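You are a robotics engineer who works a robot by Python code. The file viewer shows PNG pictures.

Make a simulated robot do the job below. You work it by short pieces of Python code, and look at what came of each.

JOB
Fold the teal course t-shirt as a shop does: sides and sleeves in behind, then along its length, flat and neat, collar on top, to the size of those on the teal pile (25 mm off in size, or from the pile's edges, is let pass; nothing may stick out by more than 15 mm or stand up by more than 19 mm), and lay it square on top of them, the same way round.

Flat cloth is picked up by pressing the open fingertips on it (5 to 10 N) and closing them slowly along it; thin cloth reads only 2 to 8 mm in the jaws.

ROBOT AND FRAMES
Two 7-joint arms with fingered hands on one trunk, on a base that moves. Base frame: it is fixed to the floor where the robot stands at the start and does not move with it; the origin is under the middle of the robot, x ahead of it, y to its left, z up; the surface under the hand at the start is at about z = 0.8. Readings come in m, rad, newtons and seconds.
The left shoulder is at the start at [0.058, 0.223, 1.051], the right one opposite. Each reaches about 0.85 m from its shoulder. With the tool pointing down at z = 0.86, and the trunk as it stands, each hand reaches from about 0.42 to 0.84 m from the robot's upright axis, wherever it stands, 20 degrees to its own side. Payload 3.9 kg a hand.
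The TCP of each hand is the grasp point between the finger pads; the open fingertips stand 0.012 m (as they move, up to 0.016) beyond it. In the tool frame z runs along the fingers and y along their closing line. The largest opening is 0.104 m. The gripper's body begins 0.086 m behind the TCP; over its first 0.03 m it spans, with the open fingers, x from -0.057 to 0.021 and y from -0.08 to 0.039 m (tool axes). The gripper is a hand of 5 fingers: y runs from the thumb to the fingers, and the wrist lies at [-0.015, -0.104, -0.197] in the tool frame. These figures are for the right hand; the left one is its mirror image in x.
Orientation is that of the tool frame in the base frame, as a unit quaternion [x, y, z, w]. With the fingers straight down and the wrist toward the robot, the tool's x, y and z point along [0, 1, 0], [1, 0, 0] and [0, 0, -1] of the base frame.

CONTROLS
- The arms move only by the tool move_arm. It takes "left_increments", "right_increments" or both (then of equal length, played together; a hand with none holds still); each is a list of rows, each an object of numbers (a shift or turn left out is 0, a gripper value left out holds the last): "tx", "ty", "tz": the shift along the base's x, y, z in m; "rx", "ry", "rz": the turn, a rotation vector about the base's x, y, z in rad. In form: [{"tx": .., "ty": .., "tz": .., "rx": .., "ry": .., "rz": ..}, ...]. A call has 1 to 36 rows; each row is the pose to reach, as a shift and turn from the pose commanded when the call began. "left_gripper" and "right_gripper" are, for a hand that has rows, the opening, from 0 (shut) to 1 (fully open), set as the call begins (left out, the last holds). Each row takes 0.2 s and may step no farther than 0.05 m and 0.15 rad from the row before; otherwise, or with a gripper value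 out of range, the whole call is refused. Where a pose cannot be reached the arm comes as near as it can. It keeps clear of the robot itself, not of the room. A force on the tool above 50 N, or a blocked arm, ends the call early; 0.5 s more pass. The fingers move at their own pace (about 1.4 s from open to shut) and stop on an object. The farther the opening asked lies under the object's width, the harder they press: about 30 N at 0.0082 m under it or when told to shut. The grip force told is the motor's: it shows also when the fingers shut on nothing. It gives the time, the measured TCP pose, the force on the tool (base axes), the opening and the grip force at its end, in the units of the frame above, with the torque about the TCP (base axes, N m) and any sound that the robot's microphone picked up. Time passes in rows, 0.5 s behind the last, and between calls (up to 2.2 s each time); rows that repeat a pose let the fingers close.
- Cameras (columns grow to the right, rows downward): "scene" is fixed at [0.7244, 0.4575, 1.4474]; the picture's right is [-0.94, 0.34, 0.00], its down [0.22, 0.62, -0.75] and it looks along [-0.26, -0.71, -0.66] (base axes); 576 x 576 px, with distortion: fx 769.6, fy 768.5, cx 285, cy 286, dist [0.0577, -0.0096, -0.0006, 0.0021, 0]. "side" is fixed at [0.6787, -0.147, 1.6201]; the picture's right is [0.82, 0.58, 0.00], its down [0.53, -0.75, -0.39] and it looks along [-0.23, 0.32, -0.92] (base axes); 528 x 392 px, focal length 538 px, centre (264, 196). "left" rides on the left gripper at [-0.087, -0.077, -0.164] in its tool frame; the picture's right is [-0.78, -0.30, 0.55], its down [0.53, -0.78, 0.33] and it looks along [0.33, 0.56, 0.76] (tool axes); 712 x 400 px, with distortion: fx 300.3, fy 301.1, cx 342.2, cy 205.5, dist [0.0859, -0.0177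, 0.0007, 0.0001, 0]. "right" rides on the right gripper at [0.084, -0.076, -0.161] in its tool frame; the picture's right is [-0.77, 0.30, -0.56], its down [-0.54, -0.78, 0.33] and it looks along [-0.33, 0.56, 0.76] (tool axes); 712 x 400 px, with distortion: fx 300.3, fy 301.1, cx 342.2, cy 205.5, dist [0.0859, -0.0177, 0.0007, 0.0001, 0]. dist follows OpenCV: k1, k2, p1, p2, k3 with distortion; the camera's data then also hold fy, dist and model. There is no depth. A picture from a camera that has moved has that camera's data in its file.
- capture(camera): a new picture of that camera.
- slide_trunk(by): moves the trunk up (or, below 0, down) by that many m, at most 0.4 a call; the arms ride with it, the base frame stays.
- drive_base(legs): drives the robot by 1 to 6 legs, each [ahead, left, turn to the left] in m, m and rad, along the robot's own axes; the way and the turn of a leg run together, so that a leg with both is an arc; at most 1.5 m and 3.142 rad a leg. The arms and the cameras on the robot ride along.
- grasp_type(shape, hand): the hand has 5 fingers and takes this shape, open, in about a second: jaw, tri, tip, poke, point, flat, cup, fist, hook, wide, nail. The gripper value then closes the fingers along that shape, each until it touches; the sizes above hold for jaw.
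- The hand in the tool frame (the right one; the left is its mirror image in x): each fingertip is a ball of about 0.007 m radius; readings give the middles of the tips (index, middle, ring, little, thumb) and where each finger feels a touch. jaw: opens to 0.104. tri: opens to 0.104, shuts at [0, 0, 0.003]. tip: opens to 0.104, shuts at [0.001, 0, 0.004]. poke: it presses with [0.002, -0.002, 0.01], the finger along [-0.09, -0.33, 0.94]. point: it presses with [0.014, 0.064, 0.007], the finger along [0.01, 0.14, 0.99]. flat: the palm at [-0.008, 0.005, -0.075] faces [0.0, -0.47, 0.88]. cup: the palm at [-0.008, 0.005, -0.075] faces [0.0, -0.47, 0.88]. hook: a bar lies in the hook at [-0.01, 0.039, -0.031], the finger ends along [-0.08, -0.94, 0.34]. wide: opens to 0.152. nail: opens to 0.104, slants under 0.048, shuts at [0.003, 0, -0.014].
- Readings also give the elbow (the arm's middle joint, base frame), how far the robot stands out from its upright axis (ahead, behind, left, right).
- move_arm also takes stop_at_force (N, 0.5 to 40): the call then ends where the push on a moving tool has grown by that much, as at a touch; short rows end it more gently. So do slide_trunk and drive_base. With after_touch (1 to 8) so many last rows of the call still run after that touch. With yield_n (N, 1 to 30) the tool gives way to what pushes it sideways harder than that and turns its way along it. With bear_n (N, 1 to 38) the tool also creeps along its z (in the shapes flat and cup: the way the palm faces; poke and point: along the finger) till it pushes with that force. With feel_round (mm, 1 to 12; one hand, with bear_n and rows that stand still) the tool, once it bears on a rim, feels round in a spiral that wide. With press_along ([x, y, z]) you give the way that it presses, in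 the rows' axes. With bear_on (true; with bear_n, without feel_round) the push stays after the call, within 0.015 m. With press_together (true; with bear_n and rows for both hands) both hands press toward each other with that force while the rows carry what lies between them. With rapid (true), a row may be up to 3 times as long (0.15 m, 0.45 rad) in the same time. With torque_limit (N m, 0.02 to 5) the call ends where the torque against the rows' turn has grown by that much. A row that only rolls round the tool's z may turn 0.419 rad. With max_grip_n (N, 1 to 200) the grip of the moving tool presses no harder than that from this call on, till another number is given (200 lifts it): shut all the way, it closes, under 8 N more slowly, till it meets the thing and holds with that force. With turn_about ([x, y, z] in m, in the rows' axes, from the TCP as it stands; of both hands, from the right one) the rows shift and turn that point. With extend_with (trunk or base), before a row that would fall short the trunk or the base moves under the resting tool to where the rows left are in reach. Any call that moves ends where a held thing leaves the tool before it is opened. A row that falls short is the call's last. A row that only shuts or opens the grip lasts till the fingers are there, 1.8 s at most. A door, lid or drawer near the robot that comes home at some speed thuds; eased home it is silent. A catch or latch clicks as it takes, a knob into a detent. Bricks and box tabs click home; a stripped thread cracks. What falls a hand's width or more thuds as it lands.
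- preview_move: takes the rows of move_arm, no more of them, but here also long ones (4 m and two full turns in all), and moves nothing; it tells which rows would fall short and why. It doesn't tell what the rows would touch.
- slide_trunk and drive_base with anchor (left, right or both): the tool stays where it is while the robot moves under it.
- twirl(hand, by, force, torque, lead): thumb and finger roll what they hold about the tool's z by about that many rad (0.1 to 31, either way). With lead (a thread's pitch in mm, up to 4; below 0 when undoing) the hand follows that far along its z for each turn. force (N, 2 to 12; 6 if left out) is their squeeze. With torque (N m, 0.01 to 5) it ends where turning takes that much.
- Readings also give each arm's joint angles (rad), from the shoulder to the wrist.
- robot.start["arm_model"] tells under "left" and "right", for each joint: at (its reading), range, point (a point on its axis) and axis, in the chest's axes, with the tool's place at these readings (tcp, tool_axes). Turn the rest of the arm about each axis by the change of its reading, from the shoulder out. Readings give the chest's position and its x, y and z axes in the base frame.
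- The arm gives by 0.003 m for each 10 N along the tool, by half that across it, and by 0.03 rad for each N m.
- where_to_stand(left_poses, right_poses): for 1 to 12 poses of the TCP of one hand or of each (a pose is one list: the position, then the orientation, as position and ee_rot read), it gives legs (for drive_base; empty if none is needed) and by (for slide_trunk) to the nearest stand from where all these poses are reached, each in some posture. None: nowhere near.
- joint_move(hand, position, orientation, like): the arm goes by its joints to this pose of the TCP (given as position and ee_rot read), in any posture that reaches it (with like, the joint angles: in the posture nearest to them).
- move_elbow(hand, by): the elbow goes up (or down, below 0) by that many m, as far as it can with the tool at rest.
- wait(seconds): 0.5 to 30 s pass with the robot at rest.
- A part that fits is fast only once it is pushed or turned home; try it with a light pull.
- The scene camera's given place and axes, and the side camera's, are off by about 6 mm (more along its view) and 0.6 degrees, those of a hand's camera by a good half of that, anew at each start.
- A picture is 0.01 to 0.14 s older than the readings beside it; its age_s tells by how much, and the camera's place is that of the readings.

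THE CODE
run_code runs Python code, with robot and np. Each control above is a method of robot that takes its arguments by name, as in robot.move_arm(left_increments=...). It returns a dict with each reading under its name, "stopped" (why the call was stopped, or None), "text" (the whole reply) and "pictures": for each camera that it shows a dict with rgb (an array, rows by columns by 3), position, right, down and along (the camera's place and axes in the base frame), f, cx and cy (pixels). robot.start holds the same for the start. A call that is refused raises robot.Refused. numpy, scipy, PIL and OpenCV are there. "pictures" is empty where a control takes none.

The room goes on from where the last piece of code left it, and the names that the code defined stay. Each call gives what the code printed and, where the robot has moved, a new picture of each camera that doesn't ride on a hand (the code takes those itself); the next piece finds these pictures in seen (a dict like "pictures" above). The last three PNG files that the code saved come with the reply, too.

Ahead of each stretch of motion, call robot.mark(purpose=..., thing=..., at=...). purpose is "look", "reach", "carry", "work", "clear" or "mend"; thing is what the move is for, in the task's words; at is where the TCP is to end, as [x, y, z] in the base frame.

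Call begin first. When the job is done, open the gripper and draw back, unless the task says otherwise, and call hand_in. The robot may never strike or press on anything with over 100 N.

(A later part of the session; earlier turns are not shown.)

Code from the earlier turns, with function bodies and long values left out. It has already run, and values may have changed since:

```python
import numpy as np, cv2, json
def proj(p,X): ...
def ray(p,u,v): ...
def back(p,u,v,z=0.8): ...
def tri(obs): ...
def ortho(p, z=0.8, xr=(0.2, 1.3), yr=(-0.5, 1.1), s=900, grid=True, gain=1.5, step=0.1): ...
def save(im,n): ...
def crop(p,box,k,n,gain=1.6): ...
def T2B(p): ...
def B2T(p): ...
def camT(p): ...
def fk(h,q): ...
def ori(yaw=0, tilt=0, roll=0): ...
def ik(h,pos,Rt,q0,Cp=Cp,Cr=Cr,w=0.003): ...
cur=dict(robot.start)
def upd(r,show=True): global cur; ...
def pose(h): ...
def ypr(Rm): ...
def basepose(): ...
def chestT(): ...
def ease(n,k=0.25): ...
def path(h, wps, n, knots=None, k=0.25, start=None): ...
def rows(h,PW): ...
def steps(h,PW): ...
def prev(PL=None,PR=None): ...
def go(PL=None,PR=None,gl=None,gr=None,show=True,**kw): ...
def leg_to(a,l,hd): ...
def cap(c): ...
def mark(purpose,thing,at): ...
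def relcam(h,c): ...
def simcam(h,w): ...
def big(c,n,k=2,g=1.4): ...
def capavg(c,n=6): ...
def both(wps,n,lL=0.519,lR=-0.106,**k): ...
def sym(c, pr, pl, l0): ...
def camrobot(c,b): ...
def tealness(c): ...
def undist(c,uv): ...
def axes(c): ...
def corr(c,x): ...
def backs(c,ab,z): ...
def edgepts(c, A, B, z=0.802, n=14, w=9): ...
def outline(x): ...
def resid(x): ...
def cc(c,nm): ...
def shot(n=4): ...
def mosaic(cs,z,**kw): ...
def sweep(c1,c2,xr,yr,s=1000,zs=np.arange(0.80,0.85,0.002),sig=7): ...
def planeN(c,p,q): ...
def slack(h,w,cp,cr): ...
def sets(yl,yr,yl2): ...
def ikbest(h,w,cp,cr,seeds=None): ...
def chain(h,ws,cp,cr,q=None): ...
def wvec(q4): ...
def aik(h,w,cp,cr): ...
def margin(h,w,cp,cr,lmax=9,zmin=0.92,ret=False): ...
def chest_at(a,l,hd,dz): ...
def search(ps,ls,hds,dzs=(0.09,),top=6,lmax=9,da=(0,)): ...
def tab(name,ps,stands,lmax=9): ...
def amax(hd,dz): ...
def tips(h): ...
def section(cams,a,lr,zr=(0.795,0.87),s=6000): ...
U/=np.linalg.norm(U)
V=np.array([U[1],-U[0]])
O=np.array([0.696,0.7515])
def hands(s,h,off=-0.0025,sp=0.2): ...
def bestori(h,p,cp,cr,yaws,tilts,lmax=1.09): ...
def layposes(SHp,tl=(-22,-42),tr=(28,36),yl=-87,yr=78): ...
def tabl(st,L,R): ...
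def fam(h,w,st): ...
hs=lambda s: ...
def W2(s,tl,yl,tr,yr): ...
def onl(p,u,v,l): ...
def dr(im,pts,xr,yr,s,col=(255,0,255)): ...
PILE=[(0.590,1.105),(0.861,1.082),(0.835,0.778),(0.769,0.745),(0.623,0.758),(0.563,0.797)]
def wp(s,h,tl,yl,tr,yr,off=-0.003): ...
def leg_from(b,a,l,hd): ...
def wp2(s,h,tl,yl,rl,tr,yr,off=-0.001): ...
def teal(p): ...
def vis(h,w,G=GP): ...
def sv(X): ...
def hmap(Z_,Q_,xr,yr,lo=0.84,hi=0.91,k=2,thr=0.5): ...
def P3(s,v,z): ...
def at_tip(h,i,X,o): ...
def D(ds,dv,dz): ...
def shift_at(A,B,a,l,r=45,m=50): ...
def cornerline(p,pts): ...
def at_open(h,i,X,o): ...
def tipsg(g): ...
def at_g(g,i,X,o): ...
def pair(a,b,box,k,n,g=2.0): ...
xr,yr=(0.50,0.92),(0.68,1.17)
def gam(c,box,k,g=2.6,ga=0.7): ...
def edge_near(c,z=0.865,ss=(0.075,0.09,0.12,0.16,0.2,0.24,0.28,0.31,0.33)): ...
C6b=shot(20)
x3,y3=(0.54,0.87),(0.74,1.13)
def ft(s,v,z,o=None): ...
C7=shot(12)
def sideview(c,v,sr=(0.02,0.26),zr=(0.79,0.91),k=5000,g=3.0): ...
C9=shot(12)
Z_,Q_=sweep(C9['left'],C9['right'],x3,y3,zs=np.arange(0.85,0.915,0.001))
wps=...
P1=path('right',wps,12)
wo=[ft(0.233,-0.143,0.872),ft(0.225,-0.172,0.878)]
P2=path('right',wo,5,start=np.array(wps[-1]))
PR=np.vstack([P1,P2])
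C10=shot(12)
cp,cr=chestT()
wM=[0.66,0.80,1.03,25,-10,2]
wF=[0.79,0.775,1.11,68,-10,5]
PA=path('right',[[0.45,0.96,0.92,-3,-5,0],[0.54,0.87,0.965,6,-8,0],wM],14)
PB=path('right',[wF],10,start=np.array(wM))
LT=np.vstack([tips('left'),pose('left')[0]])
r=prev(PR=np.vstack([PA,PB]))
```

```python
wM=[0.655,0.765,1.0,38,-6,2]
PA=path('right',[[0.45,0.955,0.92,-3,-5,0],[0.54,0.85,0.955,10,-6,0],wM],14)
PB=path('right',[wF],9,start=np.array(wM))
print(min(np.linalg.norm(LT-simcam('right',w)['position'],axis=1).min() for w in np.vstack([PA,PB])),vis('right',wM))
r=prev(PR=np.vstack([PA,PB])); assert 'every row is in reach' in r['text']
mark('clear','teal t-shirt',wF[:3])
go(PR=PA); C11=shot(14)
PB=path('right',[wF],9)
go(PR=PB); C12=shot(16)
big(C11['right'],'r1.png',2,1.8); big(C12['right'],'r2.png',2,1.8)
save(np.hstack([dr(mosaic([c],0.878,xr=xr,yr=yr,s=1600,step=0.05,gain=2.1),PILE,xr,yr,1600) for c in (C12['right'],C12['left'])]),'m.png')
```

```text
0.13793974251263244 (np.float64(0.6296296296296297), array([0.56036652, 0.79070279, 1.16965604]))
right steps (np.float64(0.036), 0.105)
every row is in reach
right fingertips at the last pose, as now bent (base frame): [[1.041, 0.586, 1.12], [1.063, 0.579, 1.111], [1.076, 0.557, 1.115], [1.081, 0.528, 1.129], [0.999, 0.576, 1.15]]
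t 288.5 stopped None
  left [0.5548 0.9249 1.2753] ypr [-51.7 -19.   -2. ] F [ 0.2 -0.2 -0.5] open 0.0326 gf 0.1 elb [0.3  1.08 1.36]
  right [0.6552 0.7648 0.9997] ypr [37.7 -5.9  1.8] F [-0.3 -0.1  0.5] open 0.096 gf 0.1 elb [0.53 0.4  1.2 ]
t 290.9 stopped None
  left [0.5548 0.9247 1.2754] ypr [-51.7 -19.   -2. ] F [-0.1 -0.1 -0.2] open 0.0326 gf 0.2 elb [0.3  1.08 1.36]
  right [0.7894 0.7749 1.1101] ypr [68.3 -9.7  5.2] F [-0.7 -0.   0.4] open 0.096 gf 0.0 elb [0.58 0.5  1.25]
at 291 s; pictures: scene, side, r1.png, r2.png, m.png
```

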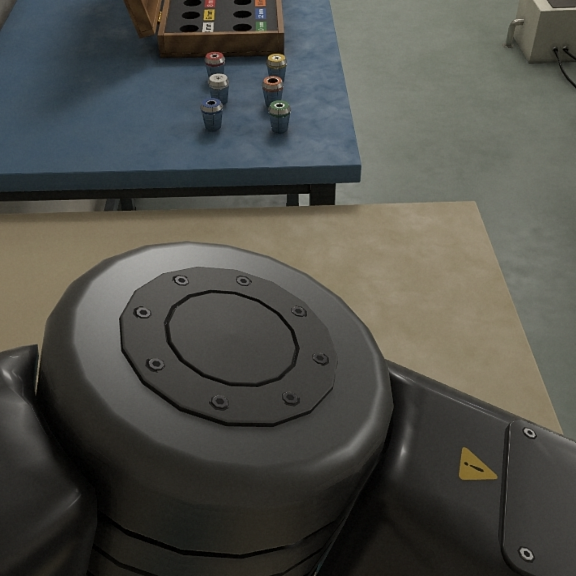

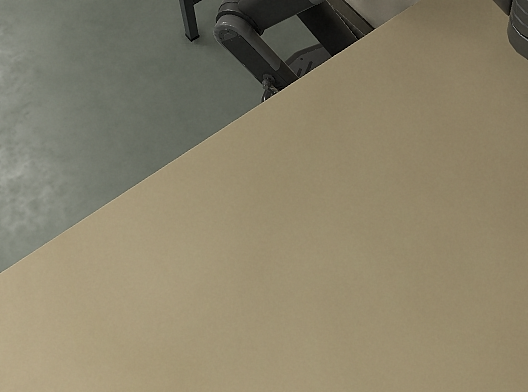

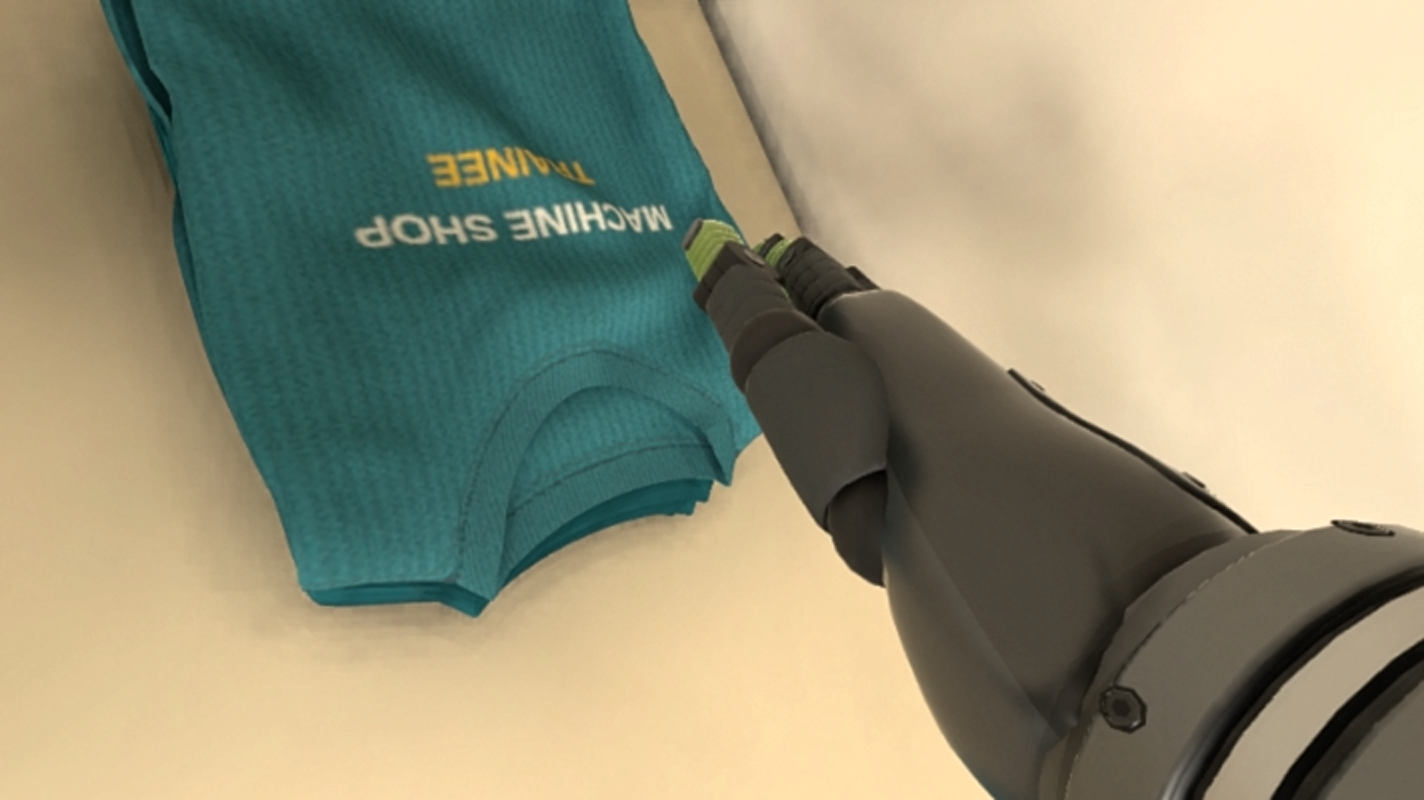

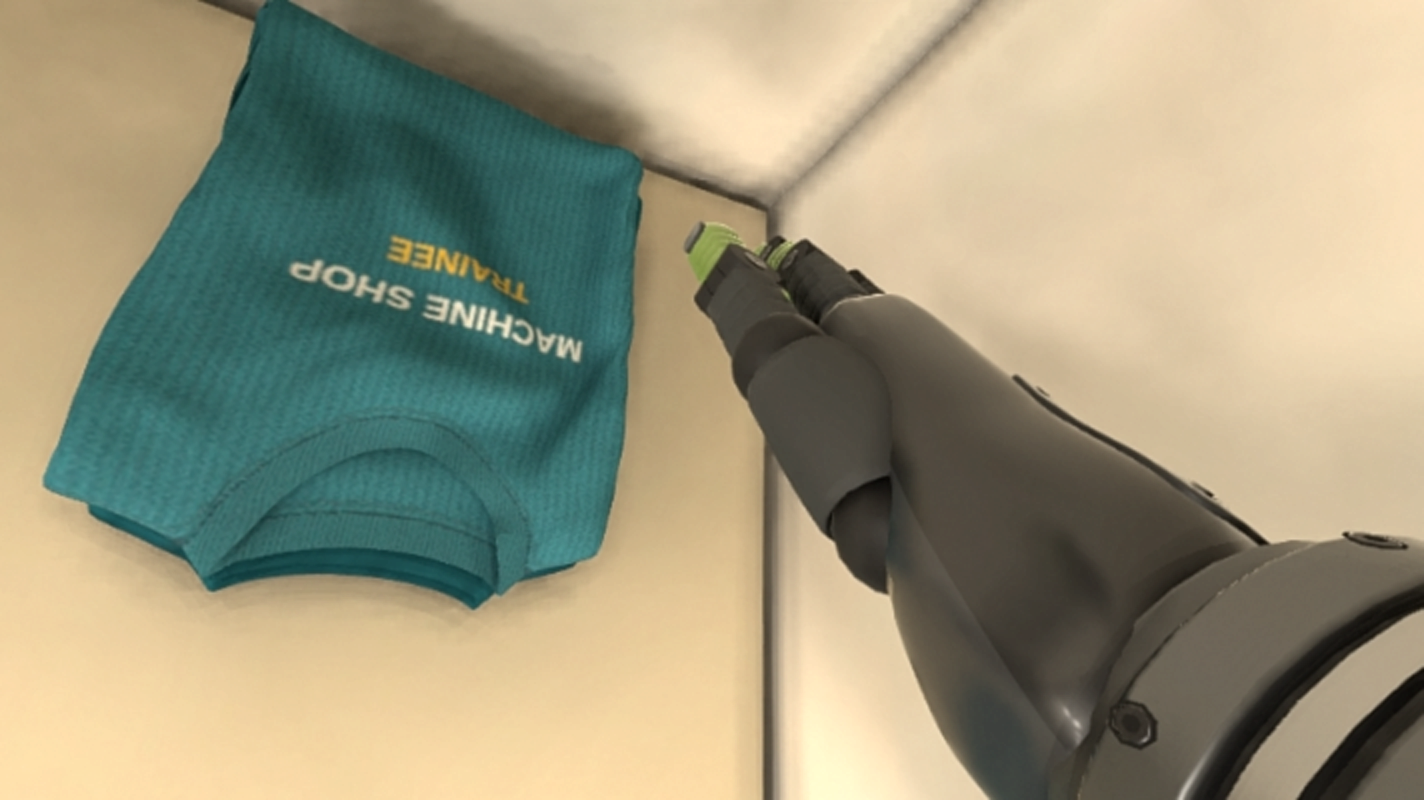

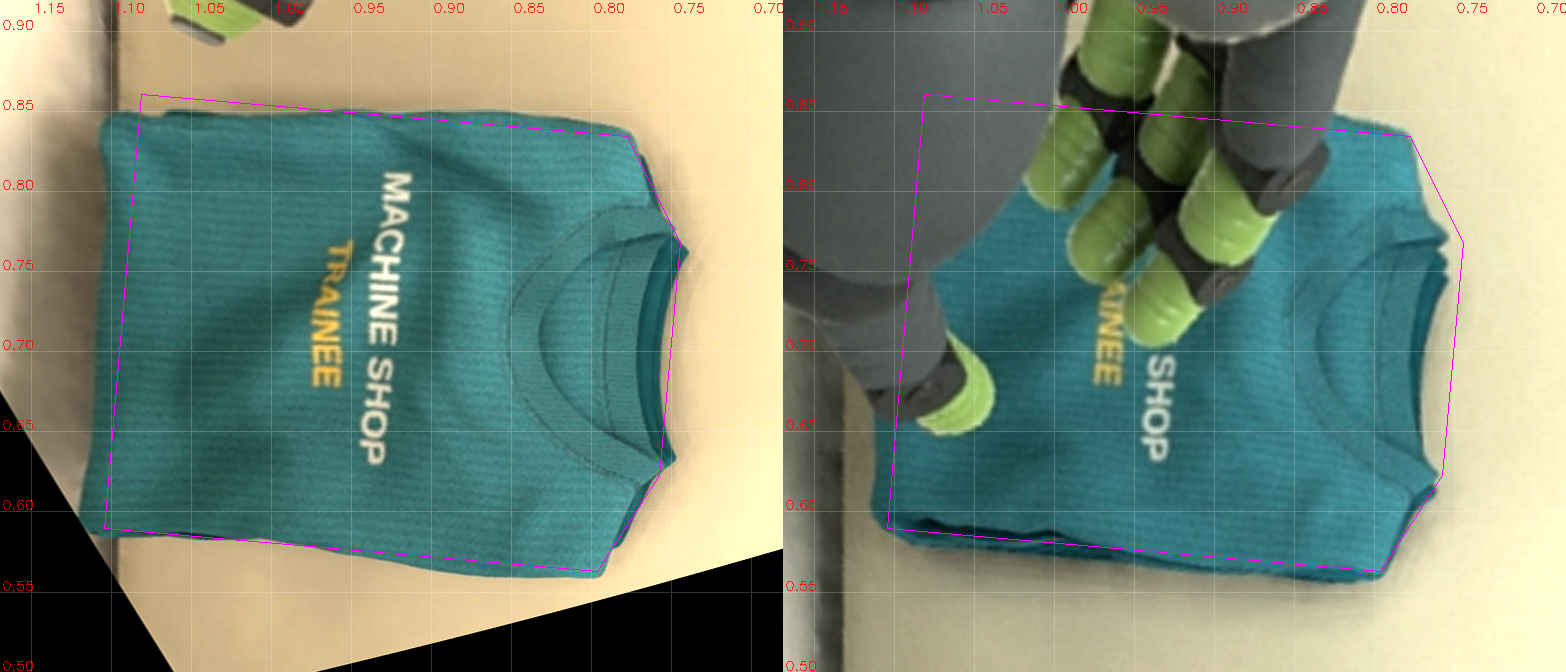

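```python
Z_,Q_=sweep(C11['right'],C12['right'],x3,y3,zs=np.arange(0.855,0.925,0.001),sig=8)
save(hmap(Z_,Q_,x3,y3,k=3,thr=0.5),'h.png')
aa=x3[1]-(np.arange(Z_.shape[0])+.5)/1000; ll=y3[1]-(np.arange(Z_.shape[1])+.5)/1000
AA,LL=np.meshgrid(aa,ll,indexing='ij'); S=(AA-O[0])*U[0]+(LL-O[1])*U[1]; Vv=(AA-O[0])*V[0]+(LL-O[1])*V[1]
m=(Q_>0.6)&(S>0.05)&(S<0.35)&(abs(Vv)<0.125)
print(m.sum(),np.percentile(Z_[m],[5,25,50,75,95,99]))
Z2,Q2=sweep(C10['right'],C12['right'],x3,y3,zs=np.arange(0.855,0.925,0.001),sig=8)
save(hmap(Z2,Q2,x3,y3,k=3,thr=0.45),'h2.png')
crop(C10['right'],(290,0,560,210),5,'c.png',2.6)
```

```text
45853 [0.867 0.877 0.881 0.887 0.892 0.894]
at 291 s; pictures: h.png, h2.png, c.png
```

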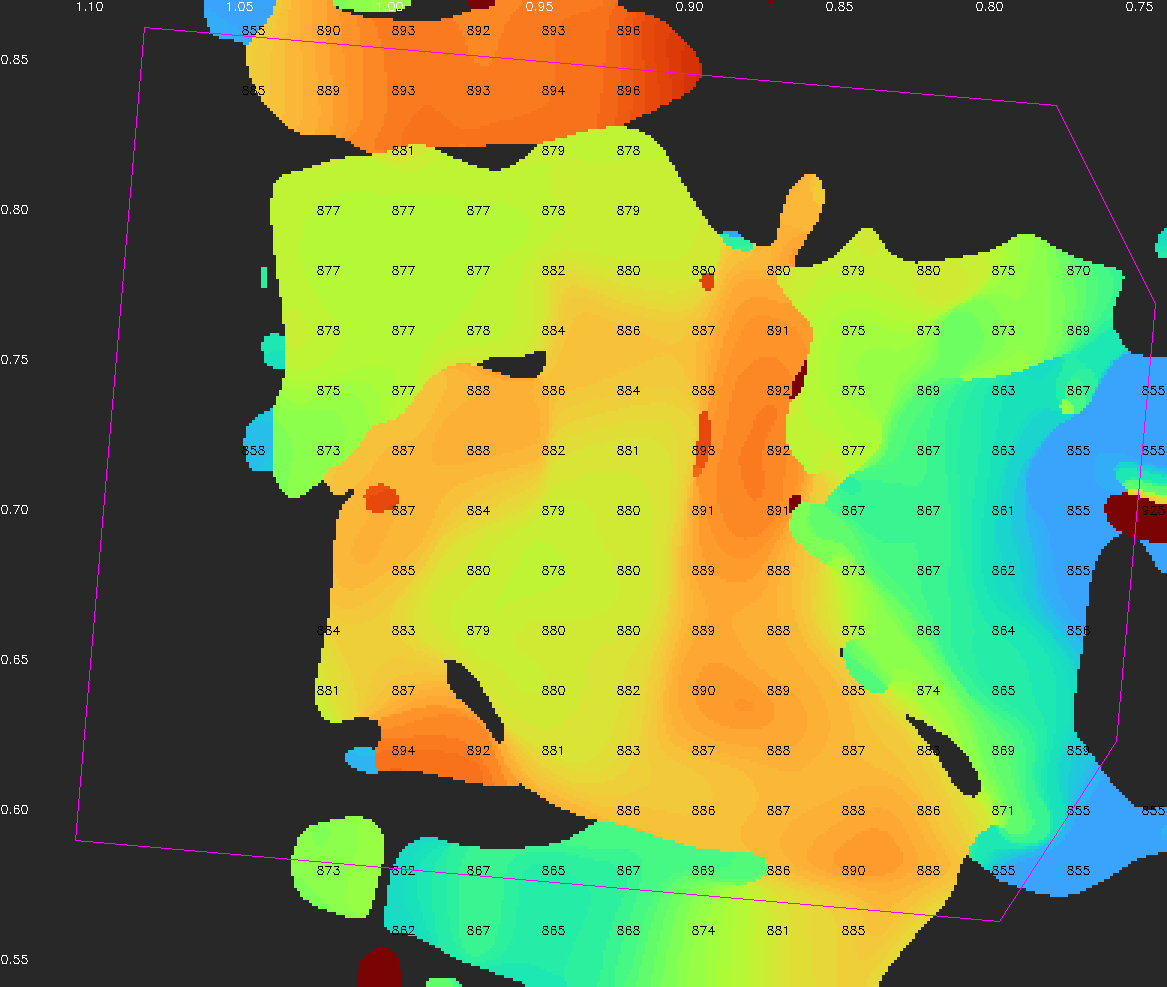

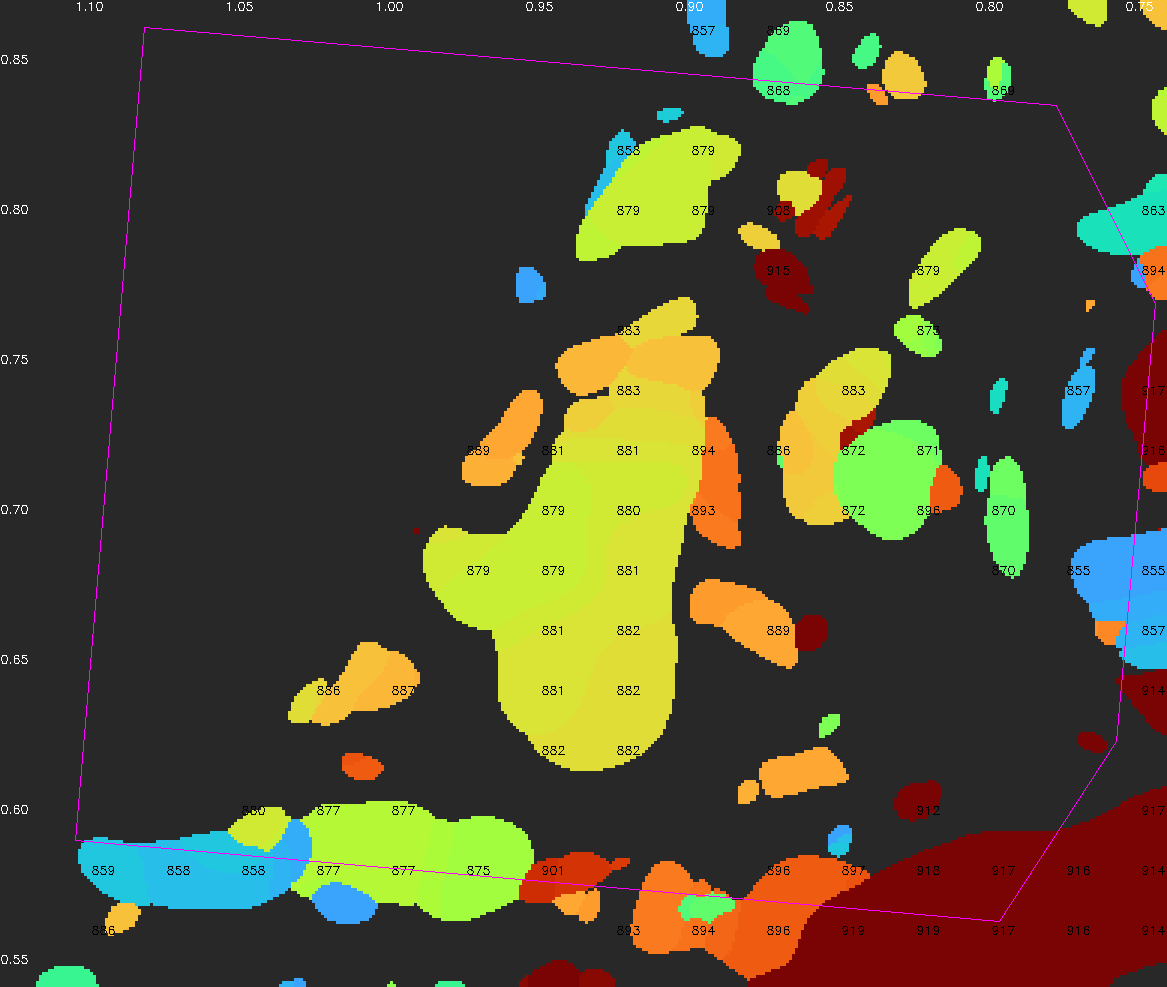

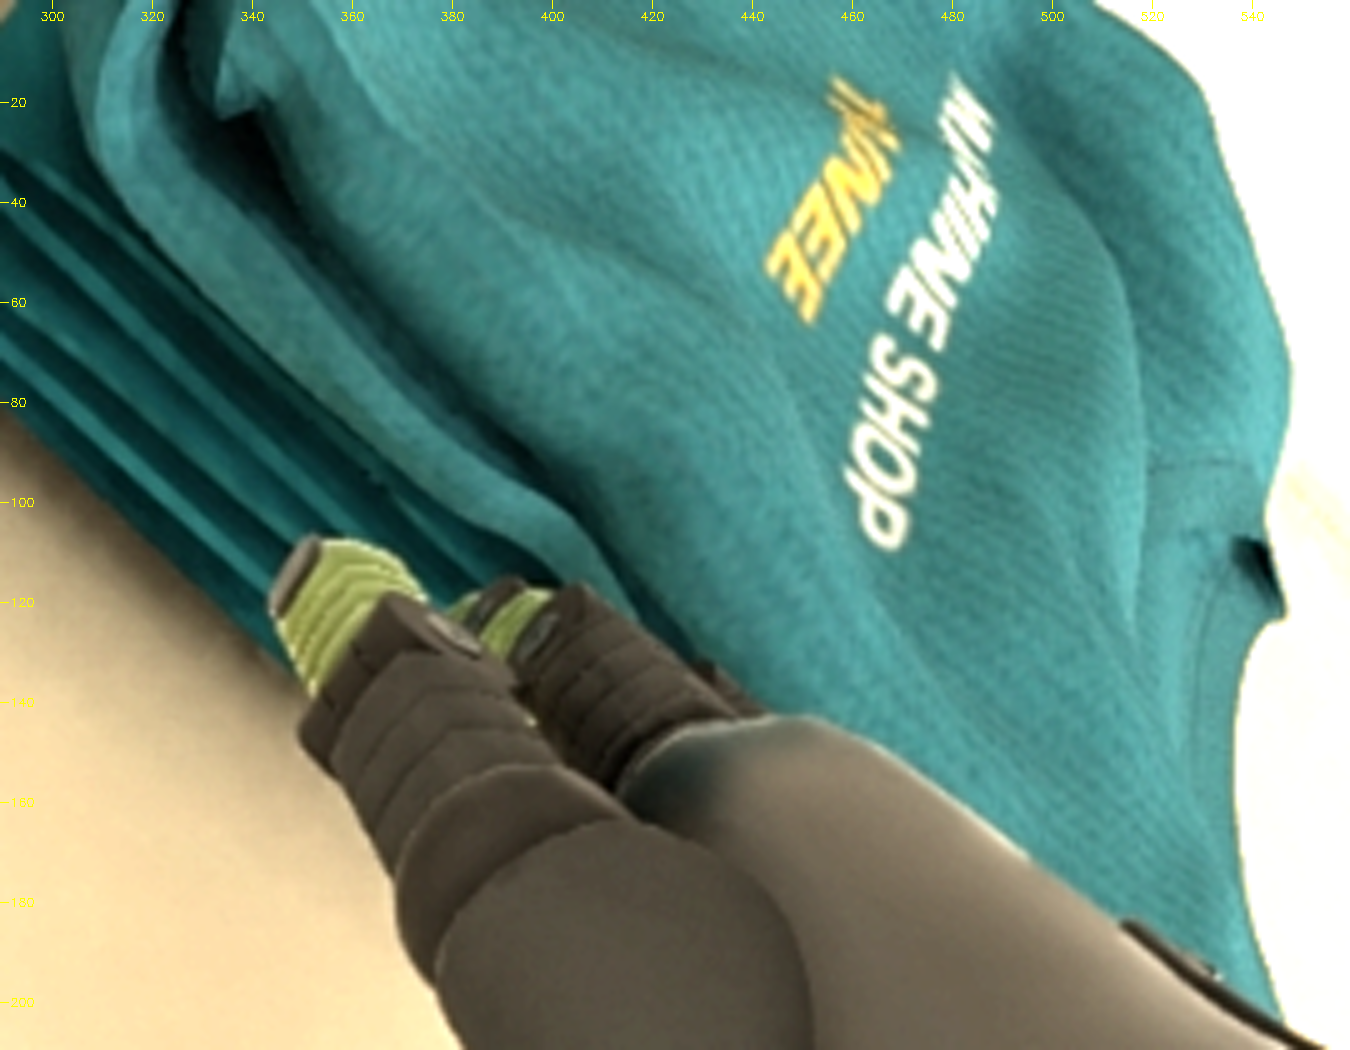

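```python
Z3,Q3=sweep(C6b['right'],C12['right'],x3,y3,zs=np.arange(0.855,0.925,0.001),sig=7)
save(hmap(Z3,Q3,x3,y3,k=3,thr=0.45),'h.png')
Z4,Q4=sweep(C12['left'],C12['right'],x3,y3,zs=np.arange(0.855,0.925,0.001),sig=8)
save(hmap(Z4,Q4,x3,y3,k=3,thr=0.45),'h2.png')
for Zx,Qx in ((Z3,Q3),(Z4,Q4)):
    m=(Qx>0.6)&(S>0.05)&(S<0.35)&(abs(Vv)<0.125); print(m.sum(),np.percentile(Zx[m],[5,25,50,75,95,99]))
save(gam(C12['right'],(10,0,340,320),4,2.0,0.9),'c.png')
c=C12['right']
for nm,(u,v) in dict(foldN=(136,1),foldNm=(180,20),foldM=(240,47),foldF=(319,78),shN=(22,243),shF=(299,277),colN=(100,287),colF=(250,297)).items(): print(nm,[sv(back(c,u,v,z)) for z in (0.87,0.885)])
```

```text
38004 [0.867 0.878 0.881 0.887 0.893 0.899]
19853 [0.864 0.875 0.88  0.888 0.891 0.892]
foldN [(0.36, -0.139, 0.87), (0.347, -0.134, 0.885)]
foldNm [(0.362, -0.088, 0.87), (0.349, -0.085, 0.885)]
foldM [(0.363, -0.008, 0.87), (0.35, -0.007, 0.885)]
foldF [(0.372, 0.122, 0.87), (0.359, 0.118, 0.885)]
shN [(0.032, -0.142, 0.87), (0.031, -0.136, 0.885)]
shF [(0.037, 0.143, 0.87), (0.036, 0.138, 0.885)]
colN [(-0.002, -0.07, 0.87), (-0.002, -0.067, 0.885)]
colF [(0.004, 0.083, 0.87), (0.004, 0.08, 0.885)]
at 291 s; pictures: h.png, h2.png, c.png
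```

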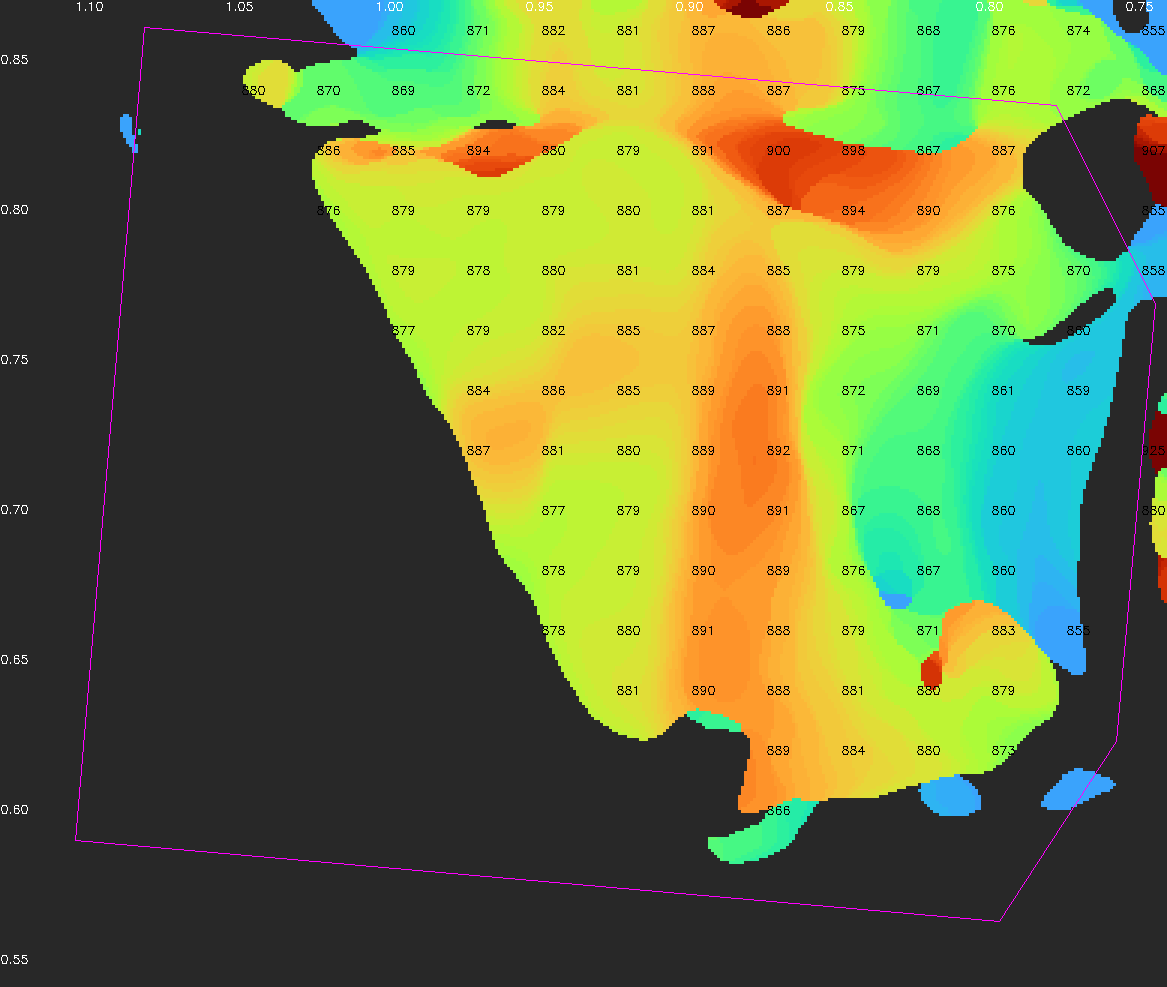

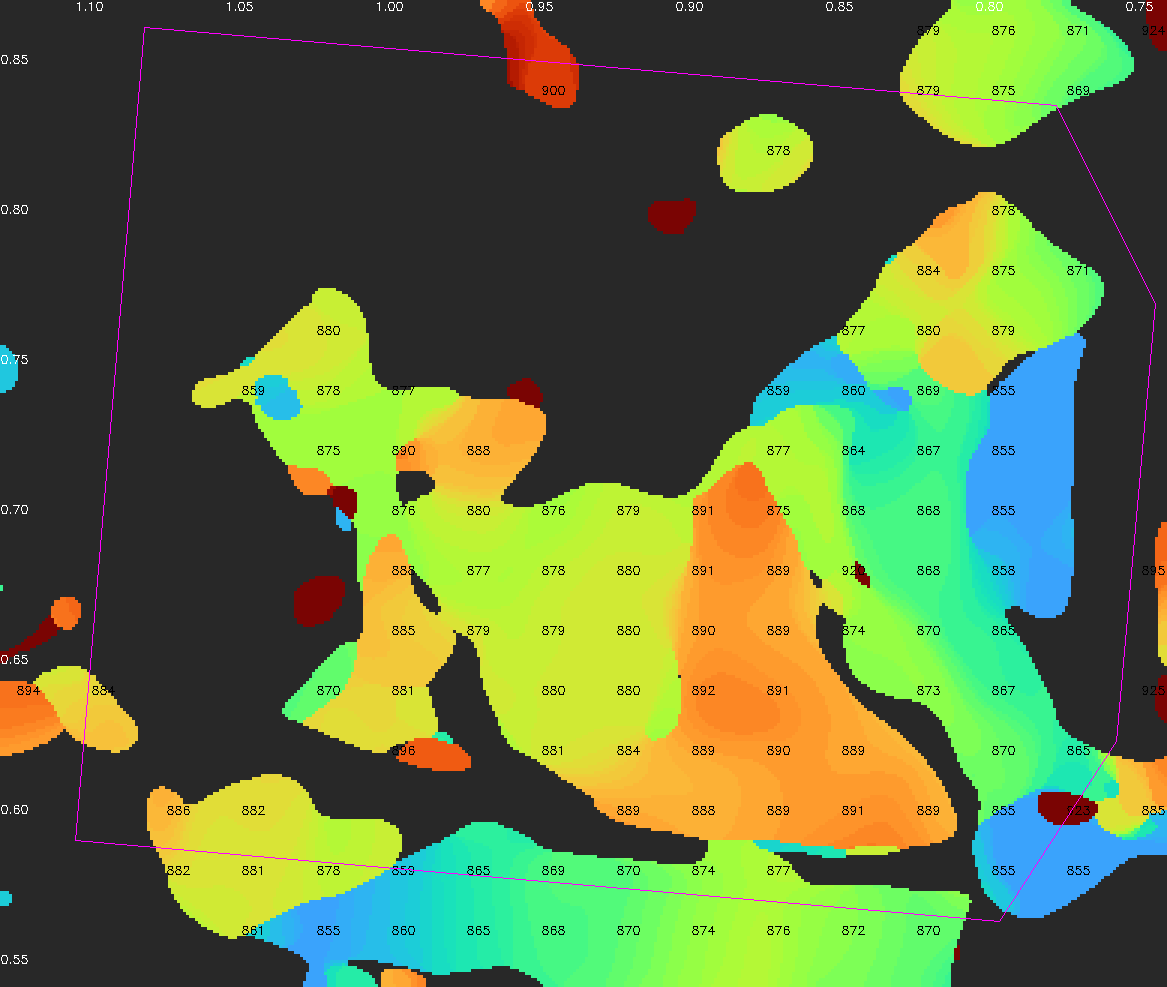

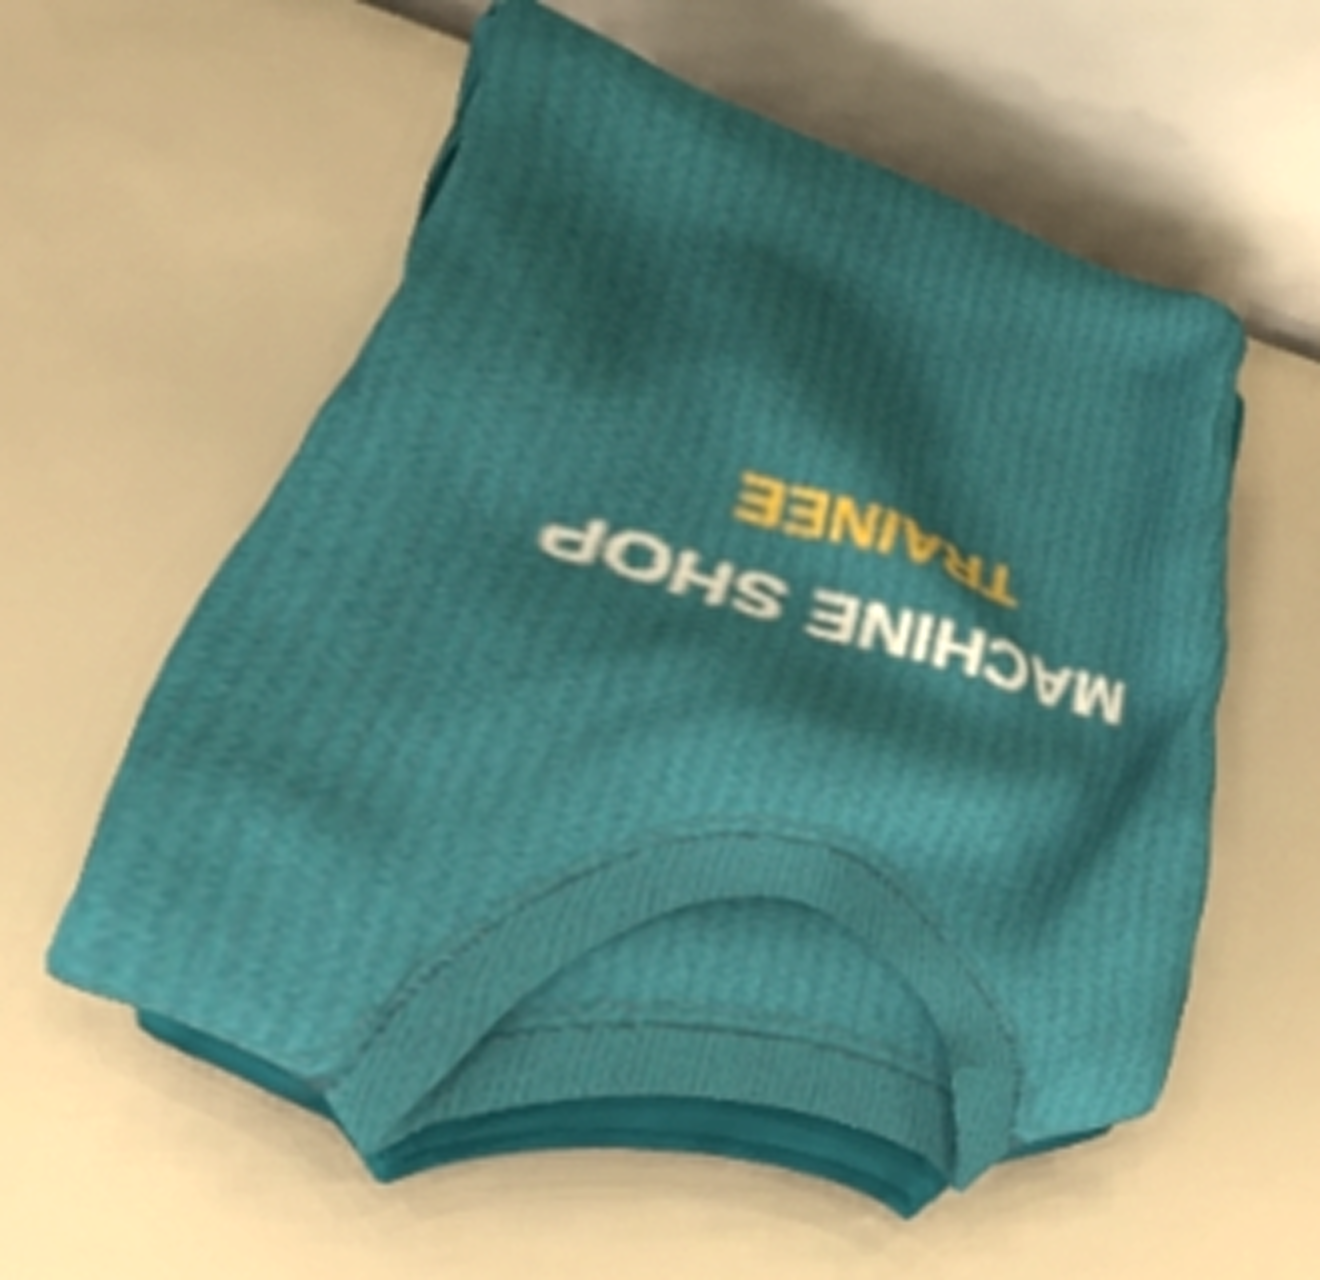

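```python
save(np.vstack([sideview(c['right'],0.11,sr=(-0.02,0.26),zr=(0.85,0.925),k=4500,g=2.2) for c in (C7,C9,C10)]),'s.png')
x4,y4=(0.76,0.86),(0.76,1.06)
Z5,Q5=sweep(C6b['right'],C12['right'],x4,y4,zs=np.arange(0.86,0.915,0.001),sig=4)
x5,y5=(0.55,0.66),(0.80,1.10)
Z6,Q6=sweep(C12['left'],C12['right'],x5,y5,zs=np.arange(0.86,0.915,0.001),sig=5)
Z7,Q7=sweep(C11['right'],C12['right'],x5,y5,zs=np.arange(0.86,0.915,0.001),sig=4)
Z8,Q8=sweep(C11['right'],C12['left'],x5,y5,zs=np.arange(0.86,0.915,0.001),sig=5)
save(np.vstack([hmap(Z5,Q5,x4,y4,k=4,thr=0.5),hmap(Z6,Q6,x5,y5,k=4,thr=0.45),hmap(Z7,Q7,x5,y5,k=4,thr=0.5),hmap(Z8,Q8,x5,y5,k=4,thr=0.45)]),'h.png')
```

```text
at 291 s; pictures: s.png, h.png
```

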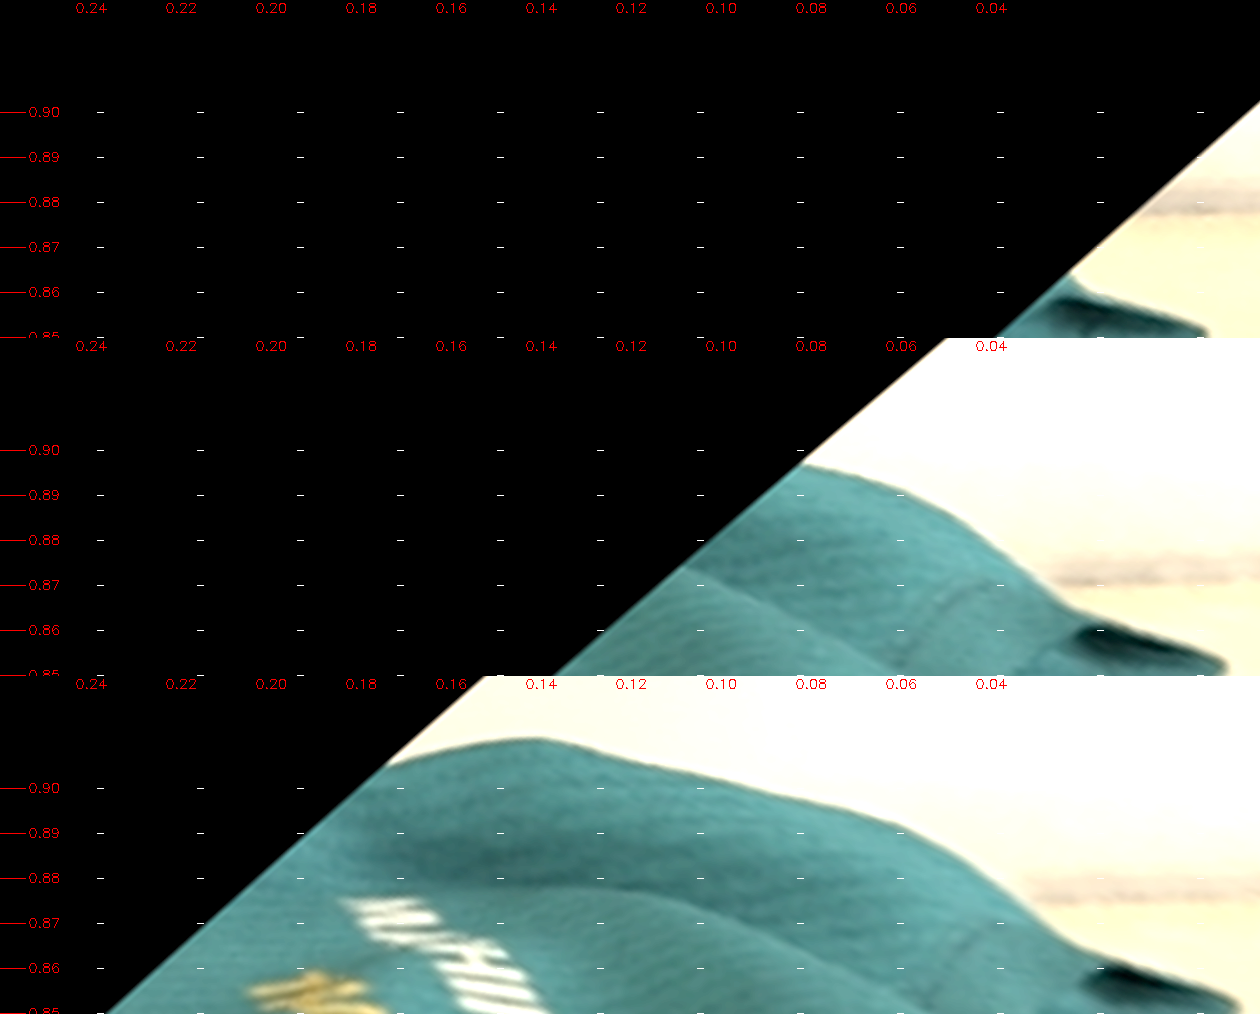

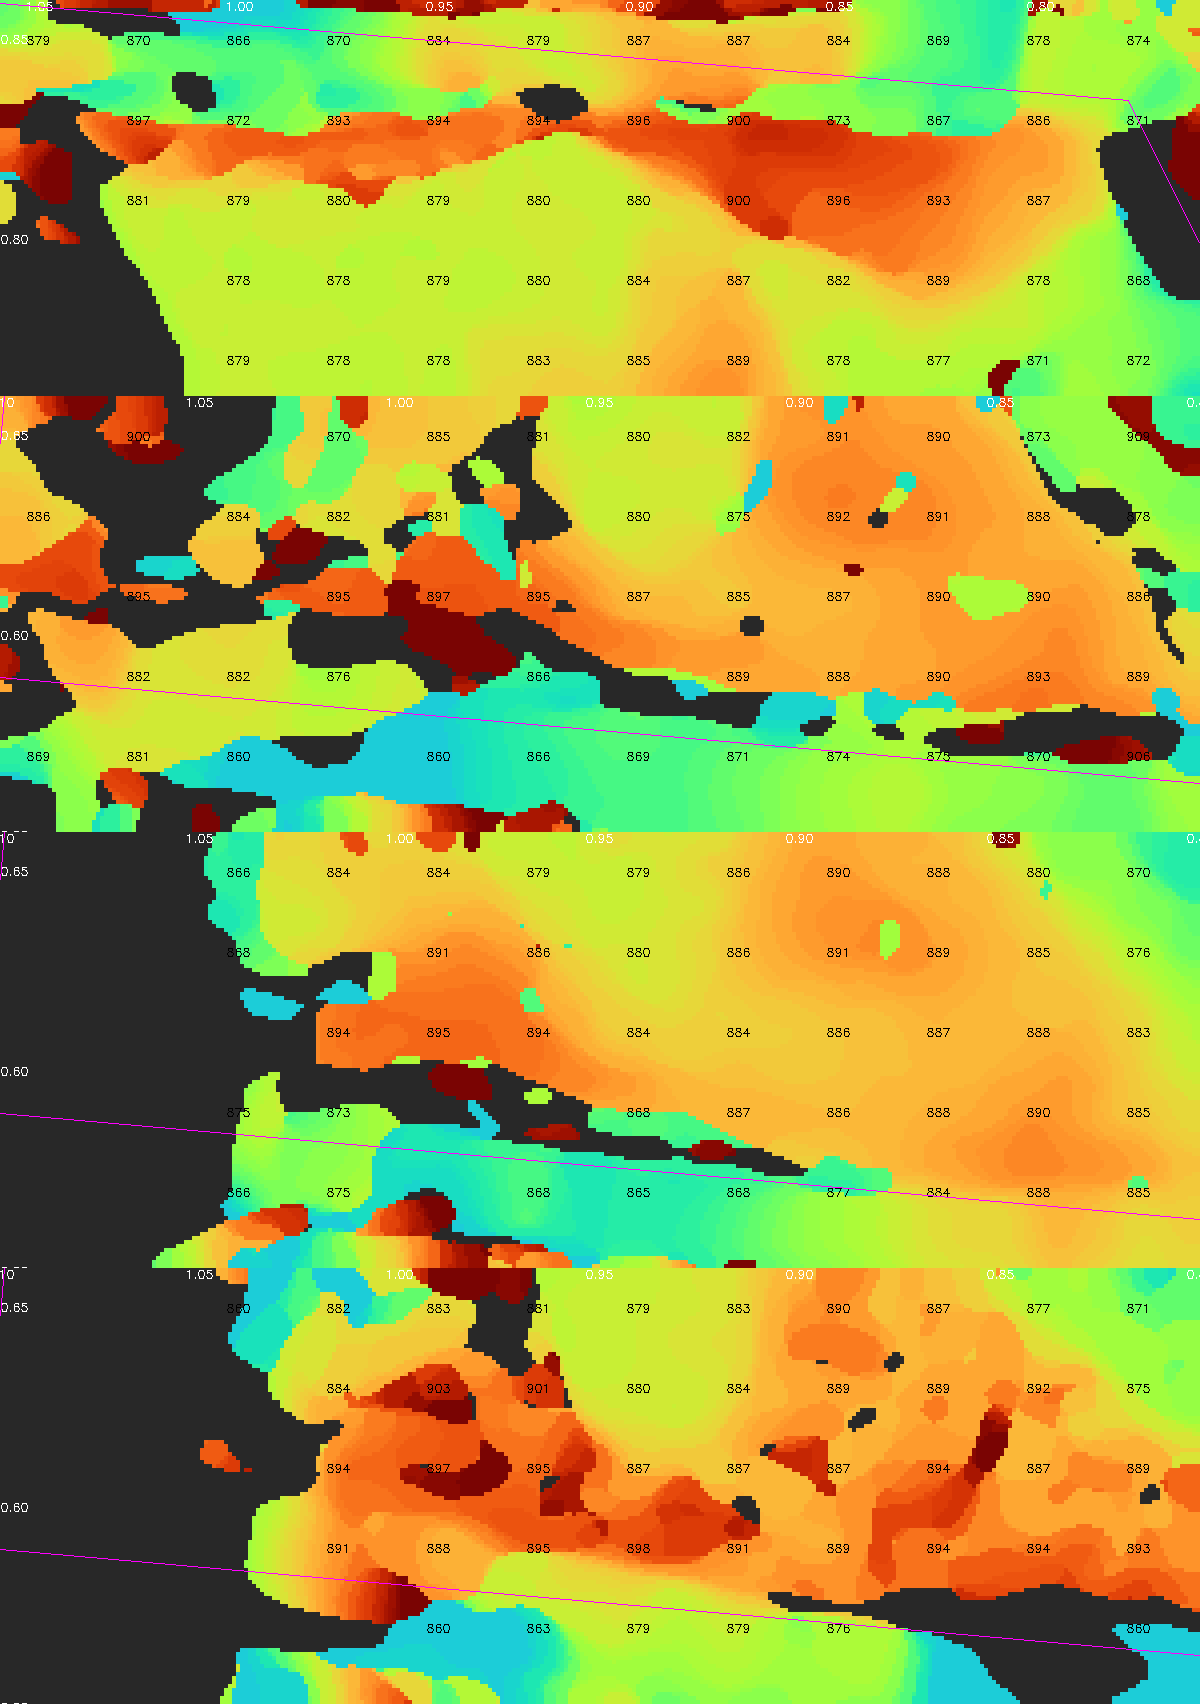

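```python
cp,cr=chestT()
TF=np.array(cur['right_fingertips']); n_=np.array([0,-0.47,0.88]); print(TF,TF@n_)
for s,v in ((0.205,0.112),(0.29,0.108),(0.30,-0.11),(0.27,-0.11)):
    print((s,v),[(yaw,[round(float(margin('right',ft(s,v,0.884,(yaw,tilt,0)),cp,cr)),2) for tilt in (12,20,26)]) for yaw in (30,45,60,70,80,88)])
for yaw in (70,80):
    w=ft(0.205,0.112,0.884,(yaw,26,0)); Rm=ori(*w[3:6])
    print(yaw,[sv(t) for t in np.array(w[:3])+TF@Rm.T],'palm',sv(w[:3]+Rm@np.array([-0.008,0.005,-0.075])),'cam',sv(simcam('right',w)['position']),'wrist',sv(w[:3]+Rm@np.array([-0.015,-0.104,-0.197])))
```

```text
[[ 0.0123  0.0959 -0.0246]
 [-0.0105  0.1061 -0.0198]
 [-0.0328  0.0972 -0.0243]
 [-0.0548  0.0762 -0.0369]
 [ 0.0399  0.0574 -0.047 ]] [-0.066721 -0.067291 -0.067068 -0.068286 -0.068338]
(0.205, 0.112) [(30, [0.71, 0.71, 0.74]), (45, [0.76, 0.77, 0.76]), (60, [0.7, 0.69, 0.68]), (70, [0.62, 0.61, 0.59]), (80, [0.52, 0.5, 0.47]), (88, [0.41, 0.38, 0.35])]
(0.29, 0.108) [(30, [0.69, 0.69, 0.68]), (45, [0.68, 0.69, 0.68]), (60, [0.62, 0.62, 0.61]), (70, [0.55, 0.54, 0.52]), (80, [0.44, 0.43, 0.41]), (88, [0.32, 0.3, 0.26])]
(0.3, -0.11) [(30, [0.51, 0.43, 0.38]), (45, [0.42, 0.44, 0.47]), (60, [0.42, 0.44, 0.47]), (70, [0.48, 0.5, 0.53]), (80, [0.57, 0.6, 0.63]), (88, [0.67, 0.7, 0.74])]
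(0.27, -0.11) [(30, [0.42, 0.4, 0.34]), (45, [0.33, 0.35, 0.39]), (60, [0.35, 0.37, 0.4]), (70, [0.41, 0.43, 0.47]), (80, [0.51, 0.53, 0.57]), (88, [0.61, 0.64, 0.69])]
70 [(0.2, 0.087, 0.884), (0.205, 0.112, 0.884), (0.19, 0.131, 0.884), (0.16, 0.146, 0.886), (0.164, 0.049, 0.887)] palm (0.095, 0.079, 0.889) cam (0.012, -0.038, 0.93) wrist (-0.053, 0.047, 0.951)
80 [(0.196, 0.088, 0.884), (0.205, 0.112, 0.884), (0.193, 0.133, 0.884), (0.167, 0.153, 0.886), (0.154, 0.057, 0.887)] palm (0.091, 0.099, 0.889) cam (-0.011, -0.003, 0.93) wrist (-0.061, 0.092, 0.951)
at 291 s; pictures: none, as the robot has not moved
```

```python
oF=(80,25,0)
wA=ft(0.20,0.101,0.935,oF); wB=ft(0.203,0.103,0.912,oF); wC=ft(0.203,0.112,0.8845,oF)
PA=path('right',[ft(0.17,0.105,1.01,(76,12,2)),wA,wB],13)
PB=path('right',[wC],6,start=np.array(wB))
r=prev(PR=np.vstack([PA,PB])); assert 'every row is in reach' in r['text']
mark('work','teal t-shirt',wC[:3])
go(PR=PA); C13=shot(8)
PB=path('right',[wC],5)
go(PR=PB,stop_at_force=8); C14=shot(8)
print([sv(t) for t in tips('right')])
big(C13['right'],'r1.png',2,1.8); big(C14['right'],'r2.png',2,1.8); pair(C12['left'],C14['left'],(280,130,460,370),3,'p.png',1.8)
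```

```text
right steps (np.float64(0.027), 0.078)
every row is in reach
right fingertips at the last pose, as now bent (base frame): [[1.045, 0.655, 0.885], [1.07, 0.654, 0.885], [1.085, 0.635, 0.885], [1.093, 0.603, 0.888], [0.999, 0.628, 0.889]]
t 294.4 stopped None
  left [0.5549 0.925  1.2752] ypr [-51.7 -19.   -2. ] F [ 0.1 -0.2 -0.5] open 0.0326 gf 0.0 elb [0.3  1.08 1.36]
  right [0.7907 0.8605 0.8494] ypr [79.7 24.7  0. ] F [-0.8  0.1  0. ] open 0.096 gf 0.1 elb [0.57 0.48 1.08]
t 296.2 stopped None
  left [0.5549 0.925  1.2753] ypr [-51.7 -19.   -2. ] F [ 0.  -0.1 -0.6] open 0.0326 gf 0.1 elb [0.3  1.08 1.36]
  right [0.7988 0.8594 0.8222] ypr [80.2 25.2 -0.3] F [ 0.1 -0.1  0.4] open 0.096 gf 0.0 elb [0.56 0.49 1.05]
[(0.193, 0.088, 0.885), (0.202, 0.111, 0.885), (0.191, 0.133, 0.886), (0.164, 0.152, 0.888), (0.152, 0.056, 0.889)]
at 296 s; pictures: scene, side, r1.png, r2.png, p.png
```

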